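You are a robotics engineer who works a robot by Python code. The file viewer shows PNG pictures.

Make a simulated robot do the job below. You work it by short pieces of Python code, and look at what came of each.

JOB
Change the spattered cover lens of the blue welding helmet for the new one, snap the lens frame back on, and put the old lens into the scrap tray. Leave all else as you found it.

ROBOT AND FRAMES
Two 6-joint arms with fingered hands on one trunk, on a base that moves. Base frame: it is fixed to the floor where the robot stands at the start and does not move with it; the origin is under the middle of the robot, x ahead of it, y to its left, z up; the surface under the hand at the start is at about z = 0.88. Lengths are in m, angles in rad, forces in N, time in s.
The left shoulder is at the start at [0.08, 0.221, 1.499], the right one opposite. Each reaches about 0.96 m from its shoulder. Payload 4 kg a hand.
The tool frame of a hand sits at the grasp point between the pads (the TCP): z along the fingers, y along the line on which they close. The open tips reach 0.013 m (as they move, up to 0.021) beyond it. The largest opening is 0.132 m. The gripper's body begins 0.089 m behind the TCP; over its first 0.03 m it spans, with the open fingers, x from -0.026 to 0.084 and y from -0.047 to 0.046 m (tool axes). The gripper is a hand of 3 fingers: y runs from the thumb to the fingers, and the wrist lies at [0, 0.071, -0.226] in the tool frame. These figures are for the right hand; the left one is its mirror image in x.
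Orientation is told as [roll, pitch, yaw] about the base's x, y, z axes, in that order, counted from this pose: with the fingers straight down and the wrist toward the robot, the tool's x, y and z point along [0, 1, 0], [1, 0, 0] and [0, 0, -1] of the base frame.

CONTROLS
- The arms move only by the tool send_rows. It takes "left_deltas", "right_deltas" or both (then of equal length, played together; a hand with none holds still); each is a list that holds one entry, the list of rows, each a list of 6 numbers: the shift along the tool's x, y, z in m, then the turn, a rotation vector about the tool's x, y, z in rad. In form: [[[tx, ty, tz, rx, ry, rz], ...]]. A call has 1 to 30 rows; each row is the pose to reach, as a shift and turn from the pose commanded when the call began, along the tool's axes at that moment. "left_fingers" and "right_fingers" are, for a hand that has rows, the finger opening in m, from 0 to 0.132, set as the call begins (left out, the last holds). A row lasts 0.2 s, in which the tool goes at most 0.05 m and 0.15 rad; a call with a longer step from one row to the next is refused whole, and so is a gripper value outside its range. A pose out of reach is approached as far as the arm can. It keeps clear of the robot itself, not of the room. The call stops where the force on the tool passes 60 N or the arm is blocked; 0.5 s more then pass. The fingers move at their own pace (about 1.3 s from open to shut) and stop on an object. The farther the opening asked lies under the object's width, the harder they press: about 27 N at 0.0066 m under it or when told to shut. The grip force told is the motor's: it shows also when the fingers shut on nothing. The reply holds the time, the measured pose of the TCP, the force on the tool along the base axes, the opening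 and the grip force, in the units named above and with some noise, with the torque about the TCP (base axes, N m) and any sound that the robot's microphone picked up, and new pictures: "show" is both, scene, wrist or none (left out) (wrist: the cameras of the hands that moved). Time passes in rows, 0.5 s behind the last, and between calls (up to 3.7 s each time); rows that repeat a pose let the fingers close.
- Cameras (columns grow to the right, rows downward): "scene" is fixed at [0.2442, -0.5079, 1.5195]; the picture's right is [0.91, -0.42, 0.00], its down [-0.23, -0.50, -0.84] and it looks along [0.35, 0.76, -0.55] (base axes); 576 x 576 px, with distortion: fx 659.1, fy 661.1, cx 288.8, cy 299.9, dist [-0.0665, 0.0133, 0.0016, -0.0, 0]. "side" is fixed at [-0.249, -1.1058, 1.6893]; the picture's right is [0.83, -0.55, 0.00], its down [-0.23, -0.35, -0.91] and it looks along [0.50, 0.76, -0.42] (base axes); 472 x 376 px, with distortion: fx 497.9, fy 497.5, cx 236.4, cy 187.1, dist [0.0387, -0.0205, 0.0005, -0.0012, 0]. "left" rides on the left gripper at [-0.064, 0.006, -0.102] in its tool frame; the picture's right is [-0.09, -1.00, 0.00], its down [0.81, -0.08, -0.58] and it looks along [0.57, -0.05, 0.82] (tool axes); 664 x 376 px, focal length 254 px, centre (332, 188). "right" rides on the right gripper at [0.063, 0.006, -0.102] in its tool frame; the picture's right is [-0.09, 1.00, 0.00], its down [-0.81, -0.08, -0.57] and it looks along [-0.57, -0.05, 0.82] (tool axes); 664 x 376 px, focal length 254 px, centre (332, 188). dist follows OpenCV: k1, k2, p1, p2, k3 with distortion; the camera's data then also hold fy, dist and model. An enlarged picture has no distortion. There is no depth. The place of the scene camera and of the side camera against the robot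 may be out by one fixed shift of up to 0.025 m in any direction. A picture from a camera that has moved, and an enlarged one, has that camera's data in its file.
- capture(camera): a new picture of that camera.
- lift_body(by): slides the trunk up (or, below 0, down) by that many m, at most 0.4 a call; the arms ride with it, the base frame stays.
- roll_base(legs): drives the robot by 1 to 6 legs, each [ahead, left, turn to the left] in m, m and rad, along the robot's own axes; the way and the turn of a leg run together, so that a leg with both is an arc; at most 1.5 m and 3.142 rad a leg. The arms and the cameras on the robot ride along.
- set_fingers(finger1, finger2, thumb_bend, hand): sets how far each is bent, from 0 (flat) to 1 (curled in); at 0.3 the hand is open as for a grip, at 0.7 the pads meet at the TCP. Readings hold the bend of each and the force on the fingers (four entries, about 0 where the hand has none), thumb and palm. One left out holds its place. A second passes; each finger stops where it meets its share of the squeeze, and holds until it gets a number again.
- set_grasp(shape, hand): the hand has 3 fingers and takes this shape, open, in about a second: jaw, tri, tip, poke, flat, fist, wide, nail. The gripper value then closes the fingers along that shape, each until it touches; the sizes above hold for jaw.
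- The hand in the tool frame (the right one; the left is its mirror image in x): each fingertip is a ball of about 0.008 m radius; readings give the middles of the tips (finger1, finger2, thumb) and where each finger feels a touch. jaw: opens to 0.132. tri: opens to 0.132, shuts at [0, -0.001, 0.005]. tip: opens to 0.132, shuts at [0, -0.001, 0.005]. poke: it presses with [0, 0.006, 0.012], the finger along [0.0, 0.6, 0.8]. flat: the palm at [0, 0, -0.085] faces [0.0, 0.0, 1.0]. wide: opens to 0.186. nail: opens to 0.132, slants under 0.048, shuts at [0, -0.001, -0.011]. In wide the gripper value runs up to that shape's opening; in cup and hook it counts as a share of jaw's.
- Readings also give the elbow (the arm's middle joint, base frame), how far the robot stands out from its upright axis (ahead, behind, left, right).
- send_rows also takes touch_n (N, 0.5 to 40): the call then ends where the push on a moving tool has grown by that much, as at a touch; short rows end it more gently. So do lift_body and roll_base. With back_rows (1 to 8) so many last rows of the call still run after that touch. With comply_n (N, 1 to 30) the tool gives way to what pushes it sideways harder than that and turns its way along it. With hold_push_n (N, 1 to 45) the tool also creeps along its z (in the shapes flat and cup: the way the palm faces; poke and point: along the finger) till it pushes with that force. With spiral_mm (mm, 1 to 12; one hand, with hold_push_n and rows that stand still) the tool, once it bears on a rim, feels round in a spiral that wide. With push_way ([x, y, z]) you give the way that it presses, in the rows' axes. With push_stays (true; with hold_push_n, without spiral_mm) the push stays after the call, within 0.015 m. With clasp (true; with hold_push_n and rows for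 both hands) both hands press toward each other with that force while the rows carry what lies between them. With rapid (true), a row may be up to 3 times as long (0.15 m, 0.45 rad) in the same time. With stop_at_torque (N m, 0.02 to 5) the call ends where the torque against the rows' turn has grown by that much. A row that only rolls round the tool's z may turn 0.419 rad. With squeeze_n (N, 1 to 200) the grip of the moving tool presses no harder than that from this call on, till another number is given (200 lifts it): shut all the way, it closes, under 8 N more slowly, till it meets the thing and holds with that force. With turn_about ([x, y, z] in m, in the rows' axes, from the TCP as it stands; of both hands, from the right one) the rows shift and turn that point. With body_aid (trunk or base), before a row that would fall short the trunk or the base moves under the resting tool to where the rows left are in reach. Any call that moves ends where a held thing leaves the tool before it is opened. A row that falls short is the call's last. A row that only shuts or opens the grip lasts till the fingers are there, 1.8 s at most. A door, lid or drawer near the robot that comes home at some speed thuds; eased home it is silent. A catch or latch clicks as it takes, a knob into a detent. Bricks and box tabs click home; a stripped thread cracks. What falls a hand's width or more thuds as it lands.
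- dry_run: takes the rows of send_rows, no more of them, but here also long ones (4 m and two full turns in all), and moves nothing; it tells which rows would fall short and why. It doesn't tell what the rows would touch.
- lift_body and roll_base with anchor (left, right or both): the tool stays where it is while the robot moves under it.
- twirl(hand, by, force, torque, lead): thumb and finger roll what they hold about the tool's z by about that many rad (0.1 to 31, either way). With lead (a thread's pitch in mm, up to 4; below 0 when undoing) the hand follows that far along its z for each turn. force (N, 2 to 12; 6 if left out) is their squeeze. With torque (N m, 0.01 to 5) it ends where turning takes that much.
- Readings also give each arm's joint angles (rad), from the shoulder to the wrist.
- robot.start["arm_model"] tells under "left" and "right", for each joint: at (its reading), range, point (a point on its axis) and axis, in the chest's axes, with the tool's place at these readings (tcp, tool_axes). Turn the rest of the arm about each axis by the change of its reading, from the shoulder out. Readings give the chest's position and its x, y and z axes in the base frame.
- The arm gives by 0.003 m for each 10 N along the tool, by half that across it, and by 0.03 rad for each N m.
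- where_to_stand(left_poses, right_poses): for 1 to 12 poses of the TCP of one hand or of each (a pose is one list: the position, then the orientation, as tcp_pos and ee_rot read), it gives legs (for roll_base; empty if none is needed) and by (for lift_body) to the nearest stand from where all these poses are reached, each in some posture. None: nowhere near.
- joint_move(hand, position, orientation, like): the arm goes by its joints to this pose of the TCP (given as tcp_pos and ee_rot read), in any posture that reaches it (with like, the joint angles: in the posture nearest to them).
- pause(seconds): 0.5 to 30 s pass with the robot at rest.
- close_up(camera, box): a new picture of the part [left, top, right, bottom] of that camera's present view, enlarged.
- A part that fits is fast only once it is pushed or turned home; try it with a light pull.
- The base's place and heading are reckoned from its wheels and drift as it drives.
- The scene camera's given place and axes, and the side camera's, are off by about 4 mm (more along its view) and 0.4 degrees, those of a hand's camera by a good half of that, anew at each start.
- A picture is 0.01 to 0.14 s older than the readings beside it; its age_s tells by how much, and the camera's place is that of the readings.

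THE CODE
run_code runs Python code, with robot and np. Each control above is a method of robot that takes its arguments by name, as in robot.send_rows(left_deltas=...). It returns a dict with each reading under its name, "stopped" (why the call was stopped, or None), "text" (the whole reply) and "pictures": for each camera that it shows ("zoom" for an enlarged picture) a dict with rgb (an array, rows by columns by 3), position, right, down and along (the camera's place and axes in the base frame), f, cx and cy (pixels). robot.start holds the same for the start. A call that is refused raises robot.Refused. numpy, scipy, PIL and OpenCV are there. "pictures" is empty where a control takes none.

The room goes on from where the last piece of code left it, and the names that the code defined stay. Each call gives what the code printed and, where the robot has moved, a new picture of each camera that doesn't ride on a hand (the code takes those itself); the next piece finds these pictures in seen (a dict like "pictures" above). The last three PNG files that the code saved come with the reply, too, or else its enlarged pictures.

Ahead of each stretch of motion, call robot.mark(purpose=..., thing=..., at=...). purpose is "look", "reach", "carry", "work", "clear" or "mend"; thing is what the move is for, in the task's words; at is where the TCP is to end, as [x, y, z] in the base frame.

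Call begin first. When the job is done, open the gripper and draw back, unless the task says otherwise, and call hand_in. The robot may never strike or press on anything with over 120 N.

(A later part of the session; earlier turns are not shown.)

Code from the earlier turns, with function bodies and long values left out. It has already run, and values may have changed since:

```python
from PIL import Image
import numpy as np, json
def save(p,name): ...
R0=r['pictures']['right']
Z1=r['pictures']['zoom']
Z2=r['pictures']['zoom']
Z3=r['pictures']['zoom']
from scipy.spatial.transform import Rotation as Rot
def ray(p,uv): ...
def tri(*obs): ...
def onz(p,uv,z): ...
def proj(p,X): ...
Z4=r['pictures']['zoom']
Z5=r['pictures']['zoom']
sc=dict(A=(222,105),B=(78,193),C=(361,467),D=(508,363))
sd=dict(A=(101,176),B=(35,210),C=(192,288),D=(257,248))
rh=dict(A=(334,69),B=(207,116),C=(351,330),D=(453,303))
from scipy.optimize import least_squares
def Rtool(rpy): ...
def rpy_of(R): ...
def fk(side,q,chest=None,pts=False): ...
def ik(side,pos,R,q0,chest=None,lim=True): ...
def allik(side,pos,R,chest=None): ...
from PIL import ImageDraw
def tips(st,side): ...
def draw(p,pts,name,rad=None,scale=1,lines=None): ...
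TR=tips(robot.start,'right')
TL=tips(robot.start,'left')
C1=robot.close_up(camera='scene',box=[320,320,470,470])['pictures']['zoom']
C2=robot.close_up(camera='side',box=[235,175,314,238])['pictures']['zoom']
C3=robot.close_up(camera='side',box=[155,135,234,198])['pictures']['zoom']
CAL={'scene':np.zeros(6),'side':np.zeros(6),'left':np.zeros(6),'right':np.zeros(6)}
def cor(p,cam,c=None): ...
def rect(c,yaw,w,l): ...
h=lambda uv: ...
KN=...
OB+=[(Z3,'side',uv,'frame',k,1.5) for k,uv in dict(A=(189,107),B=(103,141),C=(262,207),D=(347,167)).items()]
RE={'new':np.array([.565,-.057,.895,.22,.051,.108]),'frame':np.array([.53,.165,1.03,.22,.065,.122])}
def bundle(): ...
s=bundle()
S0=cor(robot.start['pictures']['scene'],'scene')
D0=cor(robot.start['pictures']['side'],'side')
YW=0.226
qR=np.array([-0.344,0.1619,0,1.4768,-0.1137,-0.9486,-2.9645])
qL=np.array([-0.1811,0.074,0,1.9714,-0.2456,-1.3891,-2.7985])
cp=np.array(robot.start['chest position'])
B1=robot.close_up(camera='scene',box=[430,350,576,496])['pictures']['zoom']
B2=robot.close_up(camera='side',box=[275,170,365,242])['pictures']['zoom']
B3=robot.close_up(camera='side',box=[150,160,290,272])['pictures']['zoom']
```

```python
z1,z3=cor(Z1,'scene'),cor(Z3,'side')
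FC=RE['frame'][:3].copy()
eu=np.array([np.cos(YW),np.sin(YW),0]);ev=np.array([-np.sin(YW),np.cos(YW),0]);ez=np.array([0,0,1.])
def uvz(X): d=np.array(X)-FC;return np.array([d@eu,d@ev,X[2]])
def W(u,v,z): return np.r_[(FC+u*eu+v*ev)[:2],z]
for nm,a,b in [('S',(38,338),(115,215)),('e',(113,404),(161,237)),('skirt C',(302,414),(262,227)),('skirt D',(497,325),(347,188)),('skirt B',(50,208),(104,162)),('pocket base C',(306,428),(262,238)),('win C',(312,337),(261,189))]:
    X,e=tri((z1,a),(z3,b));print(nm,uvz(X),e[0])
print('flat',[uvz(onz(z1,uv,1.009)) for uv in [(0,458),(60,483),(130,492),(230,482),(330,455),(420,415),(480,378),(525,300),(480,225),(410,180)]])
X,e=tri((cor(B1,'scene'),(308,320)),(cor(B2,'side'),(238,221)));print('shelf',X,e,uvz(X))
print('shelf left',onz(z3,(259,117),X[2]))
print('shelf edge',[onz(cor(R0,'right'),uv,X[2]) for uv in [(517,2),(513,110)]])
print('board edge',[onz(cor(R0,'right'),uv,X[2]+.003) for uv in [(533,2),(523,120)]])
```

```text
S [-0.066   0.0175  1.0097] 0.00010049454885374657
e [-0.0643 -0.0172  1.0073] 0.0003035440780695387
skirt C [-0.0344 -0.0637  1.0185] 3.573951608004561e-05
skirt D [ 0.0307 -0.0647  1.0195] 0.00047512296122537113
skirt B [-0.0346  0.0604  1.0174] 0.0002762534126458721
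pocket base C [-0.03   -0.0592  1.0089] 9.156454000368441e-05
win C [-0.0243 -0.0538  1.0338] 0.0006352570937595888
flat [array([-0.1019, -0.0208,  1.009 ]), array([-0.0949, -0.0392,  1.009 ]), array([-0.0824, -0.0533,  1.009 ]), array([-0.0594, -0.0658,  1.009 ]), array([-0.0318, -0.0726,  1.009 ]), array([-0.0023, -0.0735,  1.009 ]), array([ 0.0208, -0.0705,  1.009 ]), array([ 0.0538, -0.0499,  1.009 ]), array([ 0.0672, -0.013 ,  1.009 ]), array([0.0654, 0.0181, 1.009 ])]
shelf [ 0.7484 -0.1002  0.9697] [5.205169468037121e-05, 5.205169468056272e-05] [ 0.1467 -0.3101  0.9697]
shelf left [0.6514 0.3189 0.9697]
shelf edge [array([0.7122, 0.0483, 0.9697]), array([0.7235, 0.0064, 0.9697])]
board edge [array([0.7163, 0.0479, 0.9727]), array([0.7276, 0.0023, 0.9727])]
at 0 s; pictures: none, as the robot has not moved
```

```python
def caps(side,pos,R,w,q=None,chest=None):
    sx=1 if side=='right' else -1
    a=w/2+.008; t=w/.132
    k1=np.array([.038+.019*t,-.034-.007*t]);k2=np.array([.026+.043*t,-.012-.003*t]);zt=.005+.008*4*t*(1-t)
    k1[1]+=.006*4*t*(1-t);k2[1]+=.007*4*t*(1-t)
    C=[]
    for x,s in((.012,1),(-.012,1),(0,-1)):
        P=[(x,s*.028,-.085),(x,s*k1[0],k1[1]),(x,s*k2[0],k2[1]),(x,s*a,zt)]
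        C+=[(P[0],P[1],.012),(P[1],P[2],.011),(P[2],P[3],.0085)]
    C+=[((0,0,-.115),(0,.01,-.12),.047),((sx*.068,.006,-.104),(sx*.05,.006,-.12),.02),((-sx*.058,0,-.108),(-sx*.058,0,-.14),.02),((0,.01,-.135),(0,.071,-.226),.042)]
    C=[(pos+R@np.array(a_),pos+R@np.array(b_),r) for a_,b_,r in C]
    if q is not None:
        _,_,P=fk(side,q,chest,True)
        wr=pos+R@np.array([0,.071,-.226]);fa=wr-P[3];fl=R@np.array([0,-.639,.769])
        ax=np.cross(fa,fl);ax/=np.linalg.norm(ax)
        C+=[(wr-ax*.03,wr+ax*.03,.05),(P[3],wr,.055),(P[1],P[3],.065)]
    return C
def sph(C,n=5):
    return np.array([np.r_[a+(b-a)*s,r] for a,b,r in C for s in np.linspace(0,1,n if np.linalg.norm(b-a)<.1 else 3*n)])
def dmin(A,B): return (np.linalg.norm(A[:,None,:3]-B[None,:,:3],axis=2)-A[:,None,3]-B[None,:,3]).min()
def dbox(A,c,hs):
    d=A[:,:3]-c;L=np.abs(np.c_[d@eu,d@ev,d[:,2]])-hs
    return (np.linalg.norm(np.maximum(L,0),axis=1)+np.minimum(L.max(1),0)-A[:,3]).min()
CH=cp+[0,0,.075]
RG=Rtool([0,0,YW+np.pi])
LS=[]
for z in (1.035,1.07,1.10):
    p=W(0,0,z);q,e=ik('left',p,RG,qL,CH);LS.append(sph(caps('left',p,RG,.066 if z<1.09 else .09,q,CH)))
LS=np.vstack(LS)
res=[]
for dpsi in (-1.2,-.8,-.4,0,.3):
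  for tilt in (.5,.65):
    for td in (0,.4,.8):
      for (u,v) in [(-.078,-.04)]:
        dirn=-ev*np.cos(td)-eu*np.sin(td)
        R=Rot.from_rotvec(np.cross(ez,dirn)*tilt).as_matrix()@Rtool([0,0,YW+np.pi+dpsi])
        T=np.array([R@np.array(t) for t in [(.012,.008,.005),(-.012,.008,.005),(0,-.009,.004)]]);i=T[:,2].argmin()
        p=W(u,v,1.0088+.008)-T[i]
        q,e=ik('right',p,R,[-.6,.3,0,1.4,-.3,-1.2,-2.4+(-dpsi)],CH)
        S=sph(caps('right',p,R,0,q,CH))
        print(dpsi,tilt,td,'tip',i,'e',round(e,4),'L',round(dmin(S,LS),3),'fr',round(dbox(S,W(0,0,1.06),np.array([.033,.062,.042])),3),q)
```

```text
-1.2 0.5 0 tip 2 e 0.0 L -0.051 fr 0.008 [-0.6526  0.2357  0.      1.5489 -0.2436 -1.6311 -1.4865]
-1.2 0.5 0.4 tip 2 e 0.0 L -0.023 fr 0.02 [-0.7204  0.1373  0.      1.6541 -0.3824 -1.5209 -1.3592]
-1.2 0.5 0.8 tip 0 e 0.0 L -0.025 fr 0.016 [-0.7763  0.1115  0.      1.6584 -0.5811 -1.4589 -1.2528]
-1.2 0.65 0 tip 2 e 0.0 L -0.025 fr 0.011 [-0.5825  0.1972  0.      1.5733 -0.094  -1.5541 -1.514 ]
-1.2 0.65 0.4 tip 2 e 0.0 L 0.01 fr 0.025 [-0.6686  0.0662  0.      1.7071 -0.2784 -1.3859 -1.3447]
-1.2 0.65 0.8 tip 0 e 0.0 L 0.007 fr 0.017 [-0.7584  0.026   0.      1.7179 -0.56   -1.308  -1.1679]
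-0.8 0.5 0 tip 2 e 0.0 L -0.02 fr 0.016 [-0.6465  0.1516  0.      1.6359 -0.223  -1.3771 -1.8023]
-0.8 0.5 0.4 tip 0 e 0.0 L -0.003 fr 0.005 [-0.6865  0.099   0.      1.6736 -0.3828 -1.2353 -1.6893]
-0.8 0.5 0.8 tip 0 e 0.0 L -0.006 fr 0.009 [-0.7884  0.0502  0.      1.699  -0.636  -1.1968 -1.527 ]
-0.8 0.65 0 tip 2 e 0.0 L 0.002 fr 0.015 [-0.5743  0.1151  0.      1.648  -0.0647 -1.2913 -1.8336]
-0.8 0.65 0.4 tip 0 e 0.0 L 0.005 fr 0.006 [-0.6337  0.0333  0.      1.7094 -0.28   -1.0914 -1.6735]
-0.8 0.65 0.8 tip 0 e 0.0 L 0.005 fr 0.011 [-0.7716 -0.0297  0.      1.7384 -0.6517 -1.0401 -1.4124]
-0.4 0.5 0 tip 0 e 0.0 L -0.014 fr -0.01 [-0.6028  0.135   0.      1.629  -0.09   -1.1134 -2.1873]
-0.4 0.5 0.4 tip 0 e 0.0 L 0.001 fr -0.005 [-0.671   0.0387  0.      1.7123 -0.2925 -0.9646 -2.0438]
-0.4 0.5 0.8 tip 0 e 0.0 L 0.009 fr 0.002 [-0.7755 -0.0091  0.      1.7308 -0.6032 -0.9125 -1.8455]
-0.4 0.65 0 tip 0 e 0.0 L 0.002 fr -0.008 [-0.5323  0.1039  0.      1.6258  0.0859 -1.0288 -2.2378]
-0.4 0.65 0.4 tip 0 e 0.0 L 0.008 fr -0.0 [-0.6177 -0.0216  0.      1.7295 -0.1832 -0.8079 -2.043 ]
-0.4 0.65 0.8 tip 0 e 0.0 L 0.009 fr 0.008 [-0.758  -0.0819  0.      1.7485 -0.6673 -0.7424 -1.6978]
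0 0.5 0 tip 0 e 0.0 L 0.0 fr -0.013 [-0.5653  0.0895  0.      1.6522  0.1668 -0.9228 -2.66  ]
0 0.5 0.4 tip 0 e 0.0 L 0.004 fr -0.004 [-0.6315 -0.0059  0.      1.7272 -0.0304 -0.7357 -2.5473]
0 0.5 0.8 tip 0 e 0.0 L 0.003 fr 0.004 [-0.7357 -0.0559  0.      1.7487 -0.3996 -0.6431 -2.3104]
0 0.65 0 tip 0 e 0.0 L 0.007 fr -0.013 [-0.4956  0.0637  0.      1.6328  0.3761 -0.8488 -2.7503]
0 0.65 0.4 tip 0 e 0.0 L 0.007 fr -0.002 [-0.5779 -0.0587  0.      1.7244  0.1467 -0.5774 -2.6281]
0 0.65 0.8 tip 0 e 0.0 L 0.007 fr 0.01 [-0.7156 -0.1211  0.      1.7467 -0.4832 -0.4443 -2.1644]
0.3 0.5 0 tip 0 e 0.0142 L -0.005 fr -0.007 [-0.558   0.0687  0.      1.6664  0.3629 -0.8632 -3.002 ]
0.3 0.5 0.4 tip 0 e 0.0073 L -0.003 fr 0.002 [-0.6089 -0.0246  0.      1.7287  0.2515 -0.6544 -3.002 ]
0.3 0.5 0.8 tip 0 e 0.0 L -0.003 fr 0.01 [-0.6909 -0.0771  0.      1.7513 -0.0326 -0.5124 -2.8668]
0.3 0.65 0 tip 0 e 0.0302 L -0.001 fr -0.007 [-0.5234  0.0403  0.      1.671   0.4865 -0.805  -3.002 ]
0.3 0.65 0.4 tip 0 e 0.0228 L 0.001 fr 0.005 [-0.6003 -0.0766  0.      1.7367  0.338  -0.5109 -3.002 ]
0.3 0.65 0.8 tip 0 e 0.0 L 0.002 fr 0.016 [-0.6682 -0.1368  0.      1.7375  0.0714 -0.2967 -2.927 ]
at 0 s; pictures: none, as the robot has not moved
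```

```python
LS=[]
for z in (1.035,1.055,1.075):
    p=W(0,0,z);q,e=ik('left',p,RG,qL,CH);LS.append(sph(caps('left',p,RG,.066,q,CH)))
LS=np.vstack(LS)
out=[]
for dpsi in (-1.2,-.9,-.6,-.3,0):
  for tilt in (.55,.7):
    for td in (.3,.55,.8):
      for (u,v) in [(-.078,-.048),(-.088,-.038)]:
        dirn=-ev*np.cos(td)-eu*np.sin(td)
        R=Rot.from_rotvec(np.cross(ez,dirn)*tilt).as_matrix()@Rtool([0,0,YW+np.pi+dpsi])
        T=np.array([R@np.array(t) for t in [(.012,.008,.005),(-.012,.008,.005),(0,-.009,.004)]]);i=T[:,2].argmin()
        p=W(u,v,1.0088+.008)-T[i]
        q,e=ik('right',p,R,[-.6,.3,0,1.4,-.3,-1.2,-2.4+(-dpsi)],CH)
        C=caps('right',p,R,0,q,CH);S=sph(C)
        d=[dmin(sph(C[:9]),LS),dmin(sph(C[9:13]),LS),dmin(sph(C[13:]),LS),dbox(S,W(0,0,1.06),np.array([.033,.062,.042]))]
        out.append((min(d),dpsi,tilt,td,u,v,i,np.round(d,3),(T[:,2]-T[:,2].min()).round(3),q.round(2)))
out.sort(key=lambda o:-o[0])
for o in out[:14]: print(*o)
```

```text
0.01810162040661424 -1.2 0.7 0.3 -0.088 -0.038 2 [0.02  0.029 0.018 0.027] [0.003 0.013 0.   ] [-0.63  0.05  0.    1.72 -0.18 -1.38 -1.38]
0.015931451472353576 -0.3 0.7 0.8 -0.088 -0.038 0 [0.016 0.033 0.069 0.019] [0.    0.014 0.013] [-0.76 -0.13  0.    1.77 -0.72 -0.62 -1.69]
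0.015379238676746676 -1.2 0.7 0.3 -0.078 -0.048 2 [0.016 0.026 0.015 0.029] [0.003 0.013 0.   ] [-0.6   0.07  0.    1.7  -0.17 -1.38 -1.42]
0.014380500062946621 -0.6 0.7 0.8 -0.088 -0.038 0 [0.014 0.026 0.051 0.02 ] [0.    0.015 0.011] [-0.78 -0.1   0.    1.77 -0.71 -0.85 -1.47]
0.013752226331920359 -1.2 0.7 0.8 -0.078 -0.048 0 [0.014 0.04  0.024 0.018] [0.    0.014 0.004] [-0.73 -0.01  0.    1.74 -0.55 -1.24 -1.15]
0.013671614546479808 -0.6 0.7 0.55 -0.088 -0.038 0 [0.014 0.027 0.054 0.016] [0.    0.015 0.008] [-0.68 -0.07  0.    1.77 -0.39 -0.85 -1.7 ]
0.01357864128888803 -0.3 0.55 0.8 -0.088 -0.038 0 [0.014 0.018 0.036 0.014] [0.    0.011 0.011] [-0.78 -0.07  0.    1.77 -0.61 -0.8  -1.88]
0.013364918434344696 -1.2 0.7 0.55 -0.078 -0.048 0 [0.013 0.03  0.029 0.016] [0.    0.012 0.   ] [-0.64  0.03  0.    1.72 -0.33 -1.27 -1.31]
0.012517469562793874 -1.2 0.7 0.8 -0.088 -0.038 0 [0.013 0.039 0.019 0.028] [0.    0.014 0.004] [-0.77 -0.02  0.    1.75 -0.56 -1.26 -1.12]
0.01239732160969265 -1.2 0.7 0.55 -0.088 -0.038 0 [0.012 0.033 0.026 0.026] [0.    0.012 0.   ] [-0.67  0.01  0.    1.74 -0.34 -1.28 -1.28]
0.012143972519016142 -0.6 0.55 0.55 -0.088 -0.038 0 [0.013 0.012 0.022 0.012] [0.    0.013 0.007] [-0.72 -0.    0.    1.75 -0.44 -1.03 -1.75]
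0.012000110139018753 0 0.7 0.8 -0.078 -0.048 0 [0.015 0.042 0.09  0.012] [0.    0.011 0.014] [-0.69 -0.15  0.    1.75 -0.49 -0.37 -2.14]
0.011834608943615967 -0.3 0.7 0.55 -0.088 -0.038 0 [0.016 0.027 0.069 0.012] [0.    0.015 0.011] [-0.66 -0.11  0.    1.77 -0.31 -0.63 -1.99]
0.011701908388039774 -0.9 0.7 0.8 -0.088 -0.038 0 [0.012 0.028 0.033 0.023] [0.    0.015 0.007] [-0.78 -0.06  0.    1.76 -0.65 -1.07 -1.29]
at 0 s; pictures: none, as the robot has not moved
```

```python
ST=dict(robot.start)
def upd(r):
    ST.update({k:v for k,v in r.items() if k not in('pictures',)});return r
def pose(side): return np.array(ST[side+'_tcp_pos'],float),Rtool(ST[side+'_ee_rot'])
def rows_from(p0,R0,poses): return [list(map(float,np.r_[R0.T@(p-p0),Rot.from_matrix(R0.T@R).as_rotvec()])) for p,R in poses]
def ease(n,a=.25):
    t=(np.arange(n)+.5)/n;v=np.minimum(1,np.minimum(t,1-t)/a);s=np.cumsum(v);return s/s[-1]
def bez(P,s):
    P=[np.array(p,float) for p in P]
    while len(P)>1: P=[a+(b-a)*s for a,b in zip(P,P[1:])]
    return P[0]
def slerp(Ra,Rb,s): return Ra@Rot.from_rotvec(s*Rot.from_matrix(Ra.T@Rb).as_rotvec()).as_matrix()
def steps(p0,R0,poses):
    L=[(p0,R0)]+poses
    return max(np.linalg.norm(a[0]-b[0]) for a,b in zip(L,L[1:])),max(Rot.from_matrix(a[1].T@b[1]).magnitude() for a,b in zip(L,L[1:]))
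def show(r,sides=('left','right')):
    print('t',r.get('time'),'stopped',r['stopped'])
    for s in sides:
        print(s,'uvz',uvz(r[s+'_tcp_pos']),'rot',r[s+'_ee_rot'],'F',r[s+'_contact_force'],'M',r[s+'_moment'],'w',r[s+'_width'],'grip',r[s+'_finger_force'],'q',r[s+'_joint angles'])
    for l in r['text'].split('\n'):
        if not any(l.startswith(k) for k in('left_','right_','time','robot x','stands','chest axes','trunk')): print('  ',l)
dirn=-ev*np.cos(.33)-eu*np.sin(.33)
RH=Rot.from_rotvec(np.cross(ez,dirn)*.73).as_matrix()@Rtool([0,0,YW+np.pi-1.15])
PH=W(-.086,-.040,1.0088+.008)-RH@np.array([0,-.009,.004])
PHh=PH+.03*ez+.025*dirn
PLh=W(0,0,1.10)
def plan(side,p0,R0,q0,ctrl,R1,qg,chest,n):
    q1,e=ik(side,ctrl[-1],R1,qg,chest);assert e<1e-3
    out=[]
    Ra=fk(side,q0,chest)[1];Rb=fk(side,q1,chest)[1]
    for s in ease(n,.18):
        Rq=fk(side,q0+(q1-q0)*s,chest)[1]
        Rq=slerp(R0@Ra.T,R1@Rb.T,s)@Rq
        u_,_,vt=np.linalg.svd(Rq)
        out.append((bez([p0]+ctrl,s),u_@vt))
    return out
def helmet_clear(S):
    d=S[:,:3]-FC;u=d@eu+.025;v=d@ev
    k=np.clip((S[:,2]-.88)/.145,0,None)
    rho=(np.sqrt((u/.152)**2+(v/.118)**2)**2.8+k**2.8)**(1/2.8)
    return np.maximum((rho-1)*.12,S[:,2]-1.009)-S[:,3]
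def board_clear(S):
    d=S[:,:3]-FC;u=d@eu;v=d@ev;z=S[:,2]
    dd=np.where(z>.97,(.147+(z-.97)*.5-u)*.89,np.hypot(np.maximum(.147-u,0),np.maximum(.955-z,0)))
    return np.where(v>.13,np.hypot(np.maximum(dd,0),v-.13),dd)-S[:,3]
def check(side,poses,q,w,chest,verbose=True):
    out=[]
    for i,(p,R) in enumerate(poses):
        q,e=ik(side,p,R,q,chest);S=sph(caps(side,p,R,w(i) if callable(w) else w,q,chest));out.append(S)
        if verbose and (i%3==2 or e>2e-3): print(side,i,'e%.4f'%e,q.round(2),'helm %.3f frame %.3f board %.3f ymax %.3f'%(helmet_clear(S).min(),dbox(S,W(0,0,1.02),np.array([.033,.062,.01])),board_clear(S).min(),(S[:,1]+S[:,3]).max()))
    return out
def approach(chest,dz):
    pl,Rl=pose('left');pr,Rr=pose('right');pl=pl+[0,0,dz];pr=pr+[0,0,dz]
    ql=np.array(ST['left_joint angles']);qr=np.array(ST['right_joint angles'])
    A=plan('left',pl,Rl,ql,[pl+[-.02,-.06,.06],PLh+[0,.06,.01],PLh],RG,qL,chest,28)
    B=plan('right',pr,Rr,qr,[pr+[-.04,0,.0],PHh+[.03,-.05,.03],PHh],RH,[-.63,.05,0,1.72,-.18,-1.38,-1.38],chest,28)
    print(steps(pl,Rl,A),steps(pr,Rr,B))
    SA=check('left',A,ql,lambda i:max(.09,.132-.02*i),chest);SB=check('right',B,qr,lambda i:max(0,.132-.02*i),chest)
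    print('between',np.round([dmin(a,b) for a,b in zip(SA,SB)],3))
    return A,B
A,B=approach(CH,.075)
```

```text
(np.float64(0.011794908287364868), 0.13109425038114816) (np.float64(0.0110064293277588), 0.10347136563791262)
left 2 e0.0000 [ 0.31  0.25  0.    1.61 -0.24 -1.98 -0.45] helm 0.104 frame 0.114 board 0.068 ymax 0.462
left 5 e0.0000 [ 0.32  0.2   0.    1.72 -0.24 -1.94 -0.8 ] helm 0.096 frame 0.117 board 0.075 ymax 0.456
left 8 e0.0000 [ 0.31  0.17  0.    1.8  -0.23 -1.87 -1.17] helm 0.079 frame 0.084 board 0.097 ymax 0.438
left 11 e0.0000 [ 0.27  0.15  0.    1.85 -0.21 -1.79 -1.51] helm 0.087 frame 0.069 board 0.126 ymax 0.413
left 14 e0.0000 [ 0.21  0.15  0.    1.88 -0.2  -1.72 -1.83] helm 0.070 frame 0.069 board 0.120 ymax 0.385
left 17 e0.0000 [ 0.12  0.14  0.    1.91 -0.2  -1.63 -2.12] helm 0.059 frame 0.056 board 0.121 ymax 0.348
left 20 e0.0000 [ 0.01  0.13  0.    1.93 -0.21 -1.55 -2.39] helm 0.065 frame 0.049 board 0.122 ymax 0.303
left 23 e0.0000 [-0.11  0.11  0.    1.95 -0.24 -1.45 -2.65] helm 0.069 frame 0.052 board 0.126 ymax 0.286
left 26 e0.0000 [-0.17  0.09  0.    1.95 -0.25 -1.39 -2.77] helm 0.071 frame 0.053 board 0.128 ymax 0.286
right 1 e0.0024 [-0.32  0.98  0.    0.38  0.22 -2.01  0.31] helm 0.087 frame 0.117 board 0.051 ymax 0.075
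right 2 e0.0087 [-0.32  0.96  0.    0.41  0.21 -2.01  0.27] helm 0.089 frame 0.119 board 0.061 ymax 0.073
right 3 e0.0172 [-0.32  0.93  0.    0.46  0.19 -2.01  0.21] helm 0.090 frame 0.121 board 0.074 ymax 0.069
right 4 e0.0272 [-0.32  0.88  0.    0.55  0.18 -2.01  0.13] helm 0.091 frame 0.121 board 0.089 ymax 0.065
right 5 e0.0362 [-0.32  0.79  0.    0.71  0.16 -2.01  0.05] helm 0.091 frame 0.113 board 0.103 ymax 0.060
right 6 e0.0409 [-0.33  0.66  0.    0.92  0.15 -2.01 -0.04] helm 0.087 frame 0.107 board 0.116 ymax 0.055
right 7 e0.0405 [-0.33  0.55  0.    1.11  0.13 -2.01 -0.12] helm 0.083 frame 0.103 board 0.128 ymax 0.050
right 8 e0.0367 [-0.33  0.47  0.    1.25  0.11 -2.01 -0.21] helm 0.079 frame 0.099 board 0.137 ymax 0.046
right 9 e0.0308 [-0.33  0.41  0.    1.36  0.1  -2.01 -0.3 ] helm 0.075 frame 0.094 board 0.145 ymax 0.041
right 10 e0.0235 [-0.34  0.36  0.    1.44  0.08 -2.01 -0.39] helm 0.071 frame 0.088 board 0.154 ymax 0.036
right 11 e0.0153 [-0.34  0.32  0.    1.52  0.06 -2.01 -0.47] helm 0.067 frame 0.083 board 0.162 ymax 0.039
right 12 e0.0064 [-0.35  0.29  0.    1.58  0.05 -2.01 -0.56] helm 0.063 frame 0.078 board 0.170 ymax 0.044
right 14 e0.0000 [-0.37  0.22  0.    1.68  0.02 -1.95 -0.72] helm 0.056 frame 0.067 board 0.186 ymax 0.053
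right 17 e0.0000 [-0.42  0.13  0.    1.78 -0.02 -1.81 -0.96] helm 0.048 frame 0.059 board 0.208 ymax 0.067
right 20 e0.0000 [-0.47  0.06  0.    1.84 -0.07 -1.65 -1.18] helm 0.040 frame 0.050 board 0.227 ymax 0.083
right 23 e0.0000 [-0.54  0.01  0.    1.86 -0.12 -1.48 -1.38] helm 0.034 frame 0.054 board 0.236 ymax 0.102
right 26 e0.0000 [-0.57 -0.01  0.    1.86 -0.15 -1.39 -1.47] helm 0.029 frame 0.054 board 0.235 ymax 0.112
between [0.243 0.244 0.246 0.248 0.251 0.253 0.255 0.255 0.251 0.241 0.224 0.207
 0.191 0.176 0.161 0.147 0.132 0.119 0.103 0.089 0.076 0.065 0.055 0.049
 0.045 0.043 0.042 0.041]
at 0 s; pictures: none, as the robot has not moved
```

```python
def planj(side,p0,R0,q0,p1,R1,qg,chest,n,bump=np.zeros(3),a=.18):
    q1,e=ik(side,p1,R1,qg,chest);assert e<1e-3
    pa,Ra=fk(side,q0,chest);pb,Rb=fk(side,q1,chest);out=[]
    for s in ease(n,a):
        pq,Rq=fk(side,q0+(q1-q0)*s,chest)
        Rq=slerp(R0@Ra.T,R1@Rb.T,s)@Rq;u_,_,vt=np.linalg.svd(Rq)
        out.append((pq+(p0-pa)*(1-s)+(p1-pb)*s+4*s*(1-s)*np.array(bump),u_@vt))
    return out
def approach(chest,dz,verbose=True):
    pl,Rl=pose('left');pr,Rr=pose('right');pl=pl+[0,0,dz];pr=pr+[0,0,dz]
    ql=np.array(ST['left_joint angles']);qr=np.array(ST['right_joint angles'])
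    A=plan('left',pl,Rl,ql,[pl+[-.02,-.06,.05],PLh+[0,.06,.01],PLh],RG,qL,chest,27)
    B=planj('right',pr,Rr,qr,PHh,RH,[-.63,.05,0,1.72,-.18,-1.38,-1.38],chest,27,[-.02,-.01,0])
    print(steps(pl,Rl,A),steps(pr,Rr,B))
    SA=check('left',A,ql,lambda i:max(.09,.132-.02*i),chest,False);SB=check('right',B,qr,lambda i:max(0,.132-.02*i),chest,verbose)
    print('between',np.round([dmin(a,b) for a,b in zip(SA,SB)],3))
    return A,B
A,B=approach(CH,.075);print(np.array([b[0] for b in B[::3]]))
```

```text
(np.float64(0.012270066841093462), 0.135927408148192) (np.float64(0.01335138673679221), 0.10728343742801368)
right 2 e0.0000 [-0.33  0.95  0.    0.42  0.21 -1.99  0.27] helm 0.079 frame 0.110 board 0.051 ymax 0.081
right 5 e0.0000 [-0.36  0.77  0.    0.71  0.17 -1.96  0.06] helm 0.061 frame 0.092 board 0.065 ymax 0.091
right 8 e0.0000 [-0.4   0.62  0.    0.93  0.11 -1.88 -0.19] helm 0.034 frame 0.054 board 0.077 ymax 0.095
right 11 e0.0000 [-0.43  0.48  0.    1.13  0.06 -1.79 -0.44] helm 0.009 frame 0.020 board 0.092 ymax 0.104
right 14 e0.0000 [-0.47  0.36  0.    1.31  0.01 -1.69 -0.69] helm -0.004 frame -0.004 board 0.117 ymax 0.118
right 17 e0.0000 [-0.5   0.24  0.    1.49 -0.04 -1.6  -0.93] helm -0.006 frame -0.013 board 0.151 ymax 0.124
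right 20 e0.0000 [-0.54  0.12  0.    1.66 -0.09 -1.5  -1.18] helm 0.006 frame 0.006 board 0.192 ymax 0.123
right 23 e0.0000 [-0.57  0.02  0.    1.81 -0.14 -1.42 -1.4 ] helm 0.022 frame 0.043 board 0.225 ymax 0.117
right 26 e0.0000 [-0.58 -0.01  0.    1.86 -0.15 -1.39 -1.48] helm 0.029 frame 0.054 board 0.235 ymax 0.113
between [0.243 0.243 0.241 0.238 0.234 0.231 0.219 0.203 0.188 0.174 0.162 0.151
 0.135 0.118 0.101 0.087 0.074 0.064 0.053 0.043 0.037 0.035 0.034 0.036
 0.038 0.041 0.041]
[[ 0.6379 -0.0103  1.0604]
 [ 0.6376  0.0054  1.0448]
 [ 0.6305  0.0341  1.0238]
 [ 0.6138  0.0603  1.0127]
 [ 0.5881  0.0812  1.0102]
 [ 0.5554  0.0951  1.0144]
 [ 0.5187  0.1007  1.0239]
 [ 0.4817  0.0978  1.038 ]
 [ 0.457   0.0907  1.0513]]
at 0 s; pictures: none, as the robot has not moved
```

```python
def approach(chest,dz,verbose=True):
    pl,Rl=pose('left');pr,Rr=pose('right');pl=pl+[0,0,dz];pr=pr+[0,0,dz]
    ql=np.array(ST['left_joint angles']);qr=np.array(ST['right_joint angles'])
    A=plan('left',pl,Rl,ql,[pl+[-.02,-.06,.05],PLh+[0,.06,.01],PLh],RG,qL,chest,27)
    B=planj('right',pr,Rr,qr,PHh,RH,[-.63,.05,0,1.72,-.18,-1.38,-1.38],chest,27,[-.015,-.04,0.035])
    print(steps(pl,Rl,A),steps(pr,Rr,B))
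    SA=check('left',A,ql,lambda i:max(.09,.132-.02*i),chest,False);SB=check('right',B,qr,lambda i:max(0,.132-.02*i),chest,verbose)
    print('between',np.round([dmin(a,b) for a,b in zip(SA,SB)],3))
    return A,B
A,B=approach(CH,.075);print(np.array([b[0] for b in B[::3]]))
```

```text
(np.float64(0.012270066841093462), 0.135927408148192) (np.float64(0.01332287367486598), 0.10728343742801368)
right 2 e0.0018 [-0.33  0.94  0.    0.44  0.21 -2.01  0.27] helm 0.085 frame 0.116 board 0.054 ymax 0.077
right 3 e0.0045 [-0.33  0.9   0.    0.52  0.19 -2.01  0.21] helm 0.084 frame 0.115 board 0.060 ymax 0.076
right 4 e0.0068 [-0.33  0.84  0.    0.62  0.18 -2.01  0.13] helm 0.083 frame 0.112 board 0.068 ymax 0.076
right 5 e0.0073 [-0.34  0.77  0.    0.75  0.16 -2.01  0.04] helm 0.081 frame 0.108 board 0.074 ymax 0.075
right 6 e0.0056 [-0.34  0.7   0.    0.87  0.14 -2.01 -0.04] helm 0.077 frame 0.097 board 0.082 ymax 0.074
right 8 e0.0000 [-0.35  0.59  0.    1.07  0.1  -1.99 -0.22] helm 0.063 frame 0.079 board 0.092 ymax 0.070
right 11 e0.0000 [-0.38  0.46  0.    1.27  0.05 -1.91 -0.49] helm 0.044 frame 0.052 board 0.109 ymax 0.074
right 14 e0.0000 [-0.41  0.34  0.    1.44  0.01 -1.8  -0.74] helm 0.031 frame 0.032 board 0.134 ymax 0.089
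right 17 e0.0000 [-0.45  0.22  0.    1.59 -0.03 -1.68 -0.99] helm 0.023 frame 0.017 board 0.166 ymax 0.099
right 20 e0.0000 [-0.5   0.11  0.    1.73 -0.08 -1.55 -1.22] helm 0.026 frame 0.021 board 0.202 ymax 0.107
right 23 e0.0000 [-0.56  0.02  0.    1.83 -0.13 -1.43 -1.41] helm 0.028 frame 0.046 board 0.227 ymax 0.112
right 26 e0.0000 [-0.58 -0.01  0.    1.86 -0.15 -1.39 -1.48] helm 0.029 frame 0.054 board 0.235 ymax 0.113
between [0.243 0.244 0.245 0.247 0.247 0.248 0.243 0.229 0.216 0.204 0.193 0.177
 0.159 0.14  0.122 0.106 0.092 0.079 0.069 0.057 0.047 0.04  0.037 0.038
 0.039 0.041 0.041]
[[ 0.638  -0.0108  1.0611]
 [ 0.639  -0.0029  1.0544]
 [ 0.6338  0.0144  1.0467]
 [ 0.6183  0.0333  1.0442]
 [ 0.5931  0.0513  1.0451]
 [ 0.5601  0.0666  1.0476]
 [ 0.5225  0.0781  1.0502]
 [ 0.4838  0.0855  1.0524]
 [ 0.4573  0.0885  1.0539]]
at 0 s; pictures: none, as the robot has not moved
```

```python
def planj(side,p0,R0,q0,p1,R1,qg,chest,n,bump=np.zeros(3),a=.18):
    q1,e=ik(side,p1,R1,qg,chest);assert e<1e-3
    pa,Ra=fk(side,q0,chest);pb,Rb=fk(side,q1,chest);out=[]
    for s in ease(n,a):
        pq,Rq=fk(side,q0+(q1-q0)*s,chest)
        Rq=slerp(R0@Ra.T,R1@Rb.T,s)@Rq;u_,_,vt=np.linalg.svd(Rq)
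        out.append((pq+(p0-pa)*(1-s)+(p1-pb)*s+np.sin(np.pi*s**1.1)**2*np.array(bump),u_@vt))
    return out
def approach(chest,dz,verbose=True):
    pl,Rl=pose('left');pr,Rr=pose('right');pl=pl+[0,0,dz];pr=pr+[0,0,dz]
    ql=np.array(ST['left_joint angles']);qr=np.array(ST['right_joint angles'])
    A=plan('left',pl,Rl,ql,[pl+[-.02,-.06,.05],PLh+[0,.06,.01],PLh],RG,qL,chest,27)
    B=planj('right',pr,Rr,qr,PHh,RH,[-.63,.05,0,1.72,-.18,-1.38,-1.38],chest,27,[-.015,-.05,0.038])
    print(steps(pl,Rl,A),steps(pr,Rr,B))
    SA=check('left',A,ql,lambda i:max(.09,.132-.02*i),chest,False);SB=check('right',B,qr,lambda i:max(0,.132-.02*i),chest,verbose)
    print('between',np.round([dmin(a,b) for a,b in zip(SA,SB)],3).min())
    return A,B
robot.mark(purpose='reach',thing='lens frame and helmet',at=list(map(float,PLh)))
r=upd(robot.lift_body(by=.075));show(r)
CH=np.array(r['chest position'])
A,B=approach(CH,0)
rl=rows_from(*pose('left'),A);rr=rows_from(*pose('right'),B)
print(robot.dry_run(left_deltas=[rl],right_deltas=[rr])['text'])
```

```text
t 1.6 stopped None
left uvz [0.089  0.2187 1.0423] rot [0.184, -0.465, -0.045] F [-0.5, -0.3, 0.3] M [-0.01, 0.0, 0.0] w 0.132 grip 0.1 q [0.3, 0.262, 0.0, 1.576, -0.234, -2.005, -0.323]
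right uvz [ 0.0599 -0.1974  1.0594] rot [-0.002, 0.003, 0.0] F [0.2, 0.1, -0.9] M [0.0, 0.0, -0.02] w 0.1322 grip 0.0 q [-0.323, 0.991, 0.0, 0.358, 0.227, -2.012, 0.351]
   chest position: [0.0046, 0.0006, 1.5731]
(np.float64(0.012243912827508292), 0.13595714206637372) (np.float64(0.014125970402839708), 0.10724771765160573)
right 0 e0.0028 [-0.33  1.06  0.    0.21  0.22 -1.93  0.32] helm 0.084 frame 0.112 board 0.039 ymax 0.079
right 1 e0.0022 [-0.33  1.06  0.    0.21  0.21 -1.91  0.3 ] helm 0.081 frame 0.111 board 0.043 ymax 0.081
right 2 e0.0009 [-0.33  1.05  0.    0.21  0.2  -1.88  0.25] helm 0.078 frame 0.109 board 0.046 ymax 0.084
right 5 e0.0000 [-0.35  0.82  0.    0.64  0.16 -1.94  0.05] helm 0.067 frame 0.096 board 0.059 ymax 0.090
right 8 e0.0000 [-0.36  0.63  0.    0.98  0.11 -1.94 -0.22] helm 0.056 frame 0.074 board 0.080 ymax 0.078
right 11 e0.0000 [-0.37  0.47  0.    1.26  0.05 -1.9  -0.5 ] helm 0.046 frame 0.056 board 0.106 ymax 0.070
right 14 e0.0000 [-0.39  0.33  0.    1.45  0.01 -1.81 -0.76] helm 0.035 frame 0.041 board 0.135 ymax 0.080
right 17 e0.0000 [-0.45  0.23  0.    1.58 -0.03 -1.68 -0.99] helm 0.020 frame 0.017 board 0.162 ymax 0.097
right 20 e0.0000 [-0.51  0.13  0.    1.68 -0.09 -1.53 -1.21] helm 0.016 frame 0.010 board 0.192 ymax 0.115
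right 23 e0.0000 [-0.57  0.03  0.    1.8  -0.14 -1.42 -1.4 ] helm 0.023 frame 0.040 board 0.222 ymax 0.117
right 26 e0.0000 [-0.58 -0.01  0.    1.86 -0.15 -1.39 -1.48] helm 0.029 frame 0.054 board 0.235 ymax 0.113
between 0.031
every row is in reach
left fingertips at the last pose, as now bent (base frame): [[0.461, 0.163, 1.097], [0.466, 0.139, 1.097], [0.609, 0.184, 1.098]]
right fingertips at the last pose, as now bent (base frame): [[0.394, 0.13, 1.084], [0.413, 0.14, 1.095], [0.496, 0.043, 1.017]]
at 2 s; pictures: scene, side
```

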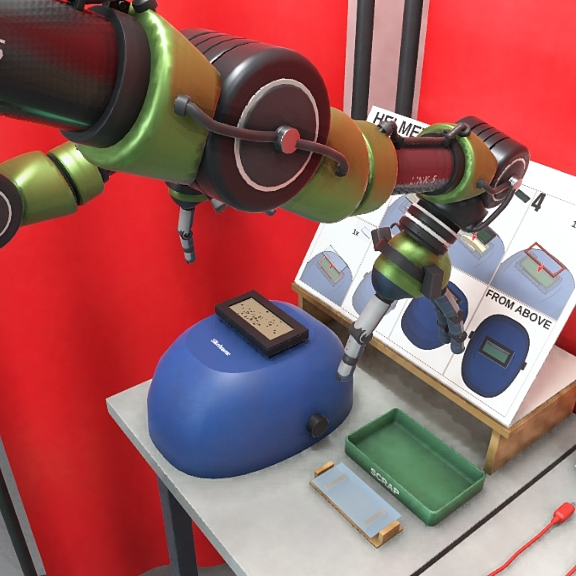

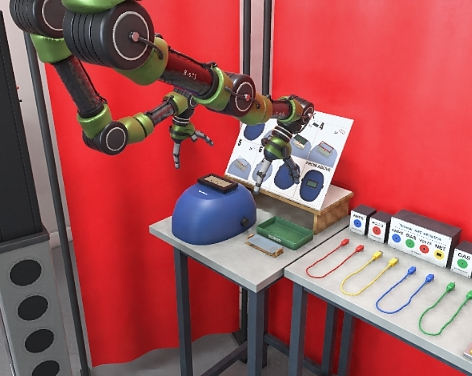

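```python
Z6=robot.close_up(camera='scene',box=[210,275,316,381])['pictures']['zoom'];save(Z6,'a.png')
save(robot.close_up(camera='side',box=[222,140,312,212])['pictures']['zoom'],'b.png')
save(robot.close_up(camera='scene',box=[295,215,405,325])['pictures']['zoom'],'c.png')
def planj(side,p0,R0,q0,p1,R1,qg,chest,n,bump=np.zeros(3),a=.18,pw=1.35):
    q1,e=ik(side,p1,R1,qg,chest);assert e<1e-3
    pa,Ra=fk(side,q0,chest);pb,Rb=fk(side,q1,chest);out=[]
    for s in ease(n,a):
        pq,Rq=fk(side,q0+(q1-q0)*s,chest)
        Rq=slerp(R0@Ra.T,R1@Rb.T,s)@Rq;u_,_,vt=np.linalg.svd(Rq)
        out.append((pq+(p0-pa)*(1-s)+(p1-pb)*s+np.sin(np.pi*s**pw)**2*np.array(bump),u_@vt))
    return out
pr,Rr=pose('right');qr=np.array(ST['right_joint angles'])
B=planj('right',pr,Rr,qr,PHh,RH,[-.63,.05,0,1.72,-.18,-1.38,-1.38],CH,27,[-.022,-.05,0.042])
SB=check('right',B,qr,lambda i:max(0,.132-.02*i),CH)
rr=rows_from(*pose('right'),B)
print(robot.dry_run(left_deltas=[rl],right_deltas=[rr])['text'])
```

```text
right 0 e0.0028 [-0.33  1.06  0.    0.21  0.22 -1.93  0.32] helm 0.084 frame 0.112 board 0.039 ymax 0.079
right 1 e0.0023 [-0.33  1.06  0.    0.21  0.21 -1.91  0.3 ] helm 0.081 frame 0.111 board 0.043 ymax 0.081
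right 2 e0.0011 [-0.34  1.05  0.    0.21  0.2  -1.88  0.25] helm 0.077 frame 0.108 board 0.046 ymax 0.084
right 5 e0.0000 [-0.36  0.84  0.    0.58  0.16 -1.91  0.05] helm 0.063 frame 0.091 board 0.056 ymax 0.094
right 8 e0.0000 [-0.38  0.65  0.    0.92  0.11 -1.9  -0.2 ] helm 0.047 frame 0.067 board 0.075 ymax 0.089
right 11 e0.0000 [-0.39  0.47  0.    1.24  0.06 -1.89 -0.48] helm 0.038 frame 0.047 board 0.105 ymax 0.079
right 14 e0.0000 [-0.4   0.32  0.    1.49  0.01 -1.83 -0.75] helm 0.036 frame 0.041 board 0.143 ymax 0.080
right 17 e0.0000 [-0.44  0.2   0.    1.64 -0.03 -1.71 -1.  ] helm 0.029 frame 0.027 board 0.175 ymax 0.090
right 20 e0.0000 [-0.51  0.12  0.    1.71 -0.08 -1.54 -1.21] helm 0.022 frame 0.017 board 0.199 ymax 0.110
right 23 e0.0000 [-0.56  0.03  0.    1.8  -0.14 -1.42 -1.4 ] helm 0.024 frame 0.041 board 0.223 ymax 0.117
right 26 e0.0000 [-0.58 -0.01  0.    1.86 -0.15 -1.39 -1.48] helm 0.029 frame 0.054 board 0.235 ymax 0.113
every row is in reach
left fingertips at the last pose, as now bent (base frame): [[0.461, 0.163, 1.097], [0.466, 0.139, 1.097], [0.609, 0.184, 1.098]]
right fingertips at the last pose, as now bent (base frame): [[0.394, 0.13, 1.084], [0.413, 0.14, 1.095], [0.496, 0.043, 1.017]]
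at 2 s; pictures: scene, side, a.png, b.png, c.png
```

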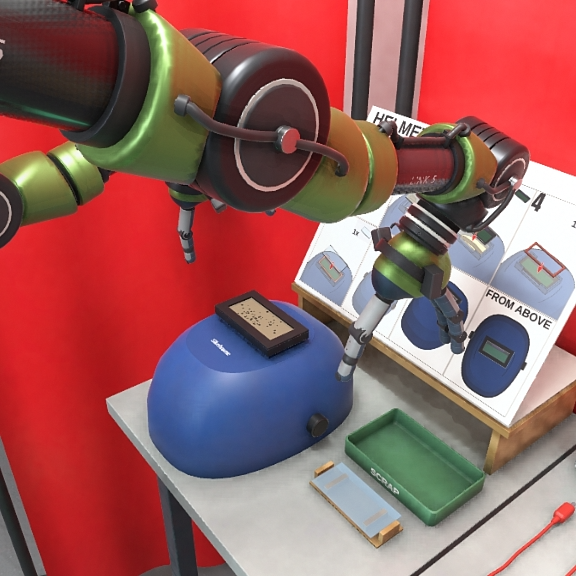

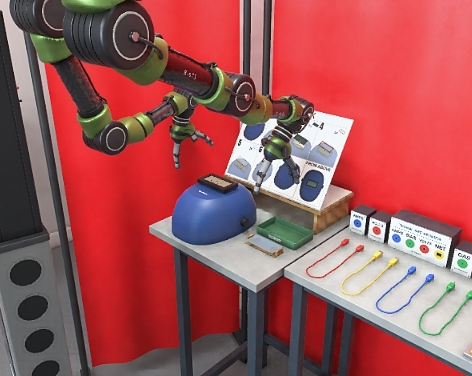

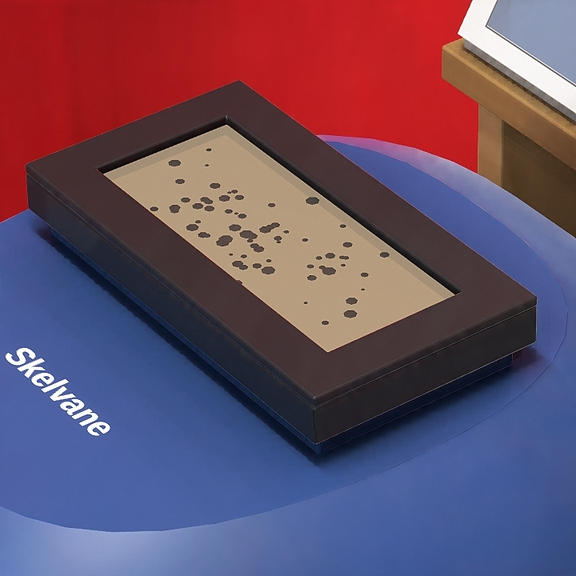

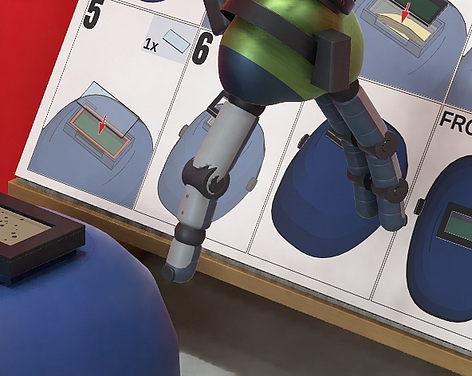

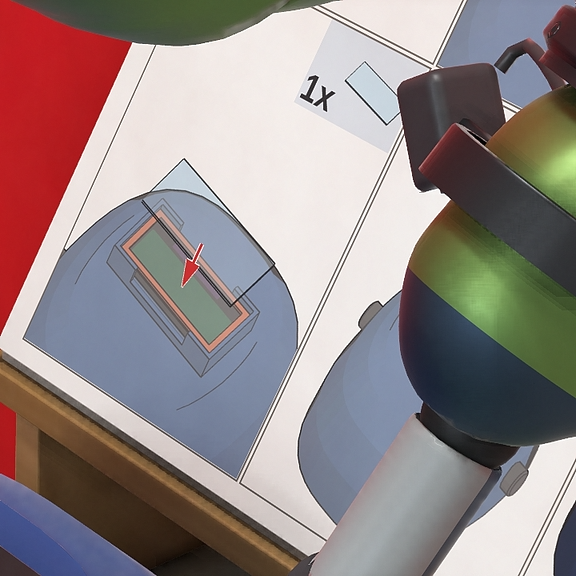

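```python
robot.mark(purpose='reach',thing='lens frame and helmet',at=list(map(float,PLh)))
r=upd(robot.send_rows(left_deltas=[rl],right_deltas=[rr],left_fingers=.088,right_fingers=0.0));show(r)
print(r['left_fingertips'],r['right_fingertips'])
L1=robot.capture(camera='left')['pictures']['left'];save(L1,'a.png')
R1=robot.capture(camera='right')['pictures']['right'];save(R1,'b.png')
```

```text
t 8.3 stopped None
left uvz [ 0.0005 -0.0016  1.1013] rot [0.002, 0.0, -2.914] F [0.1, 0.5, -1.1] M [0.02, 0.0, -0.02] w 0.0883 grip 0.0 q [-0.178, 0.086, 0.0, 1.967, -0.258, -1.4, -2.777]
right uvz [-0.1036 -0.0618  1.0569] rot [-0.548, -0.51, 2.366] F [-0.4, 0.6, 0.2] M [0.0, -0.02, 0.02] w 0.0 grip 27.1 q [-0.579, -0.024, 0.0, 1.888, -0.155, -1.4, -1.478]
   left joints allow a turn about the tool's z of: [0.175, -1.222]
   right joints allow a turn about the tool's z of: [1.047, -1.222]
   chest position: [0.0019, -0.0009, 1.5725]
[[-0.0111, 0.0517, 0.0049], [0.0119, 0.052, 0.0052], [0.0003, -0.0527, 0.0048]] [[0.0124, 0.002, 0.0032], [-0.0124, 0.0024, 0.0026], [0.0004, 0.0005, 0.0004]]
at 8 s; pictures: scene, side, a.png, b.png
```

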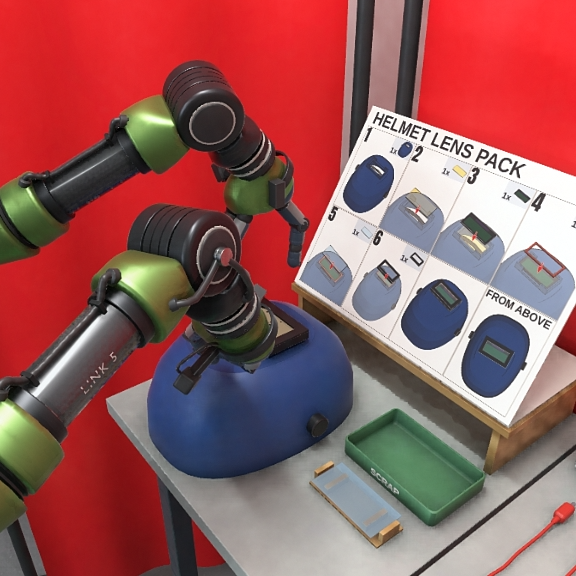

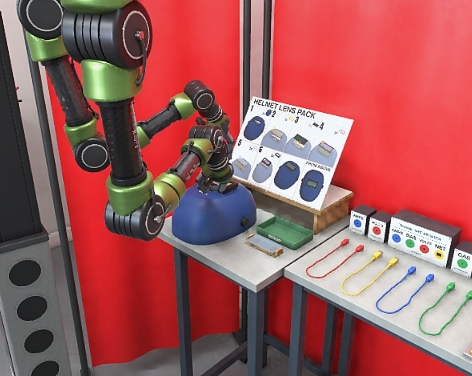

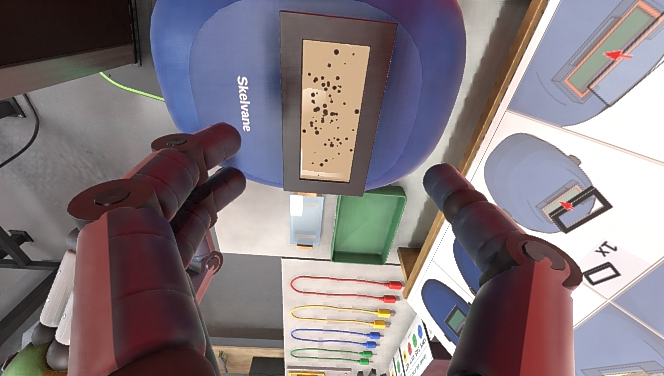

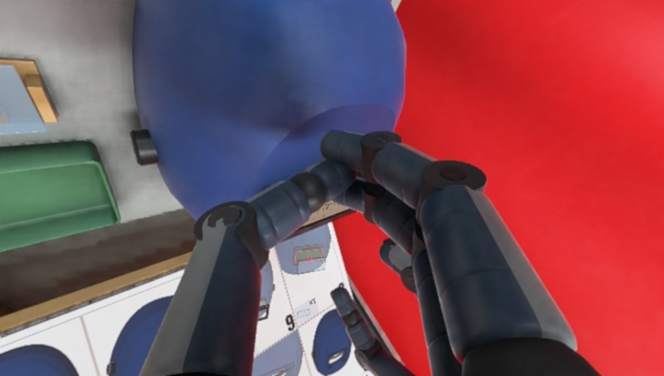

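```python
Z7=robot.close_up(camera='left',box=[250,0,430,102])['pictures']['zoom']
Z8=robot.close_up(camera='left',box=[260,135,390,209])['pictures']['zoom']
Q=rect(RE['frame'][:3],*RE['frame'][3:]);LN=[[Q[k] for k in 'ABCDA']]
draw(cor(Z7,'left'),[], 'a.png',scale=2,lines=LN);draw(cor(Z8,'left'),[],'b.png',scale=2,lines=LN)
print({k:proj(cor(Z7,'left'),Q[k])*2 for k in 'AB'},{k:proj(cor(Z8,'left'),Q[k])*2 for k in 'CD'})
save(robot.close_up(camera='scene',box=[350,220,480,350])['pictures']['zoom'],'c.png')
```

```text
{'A': array([1112.5619,  118.9557]), 'B': array([247.1003,  19.1328])} {'C': array([266.1253, 521.9509]), 'D': array([1063.1991,  583.1769])}
at 8 s; pictures: a.png, b.png, c.png
```

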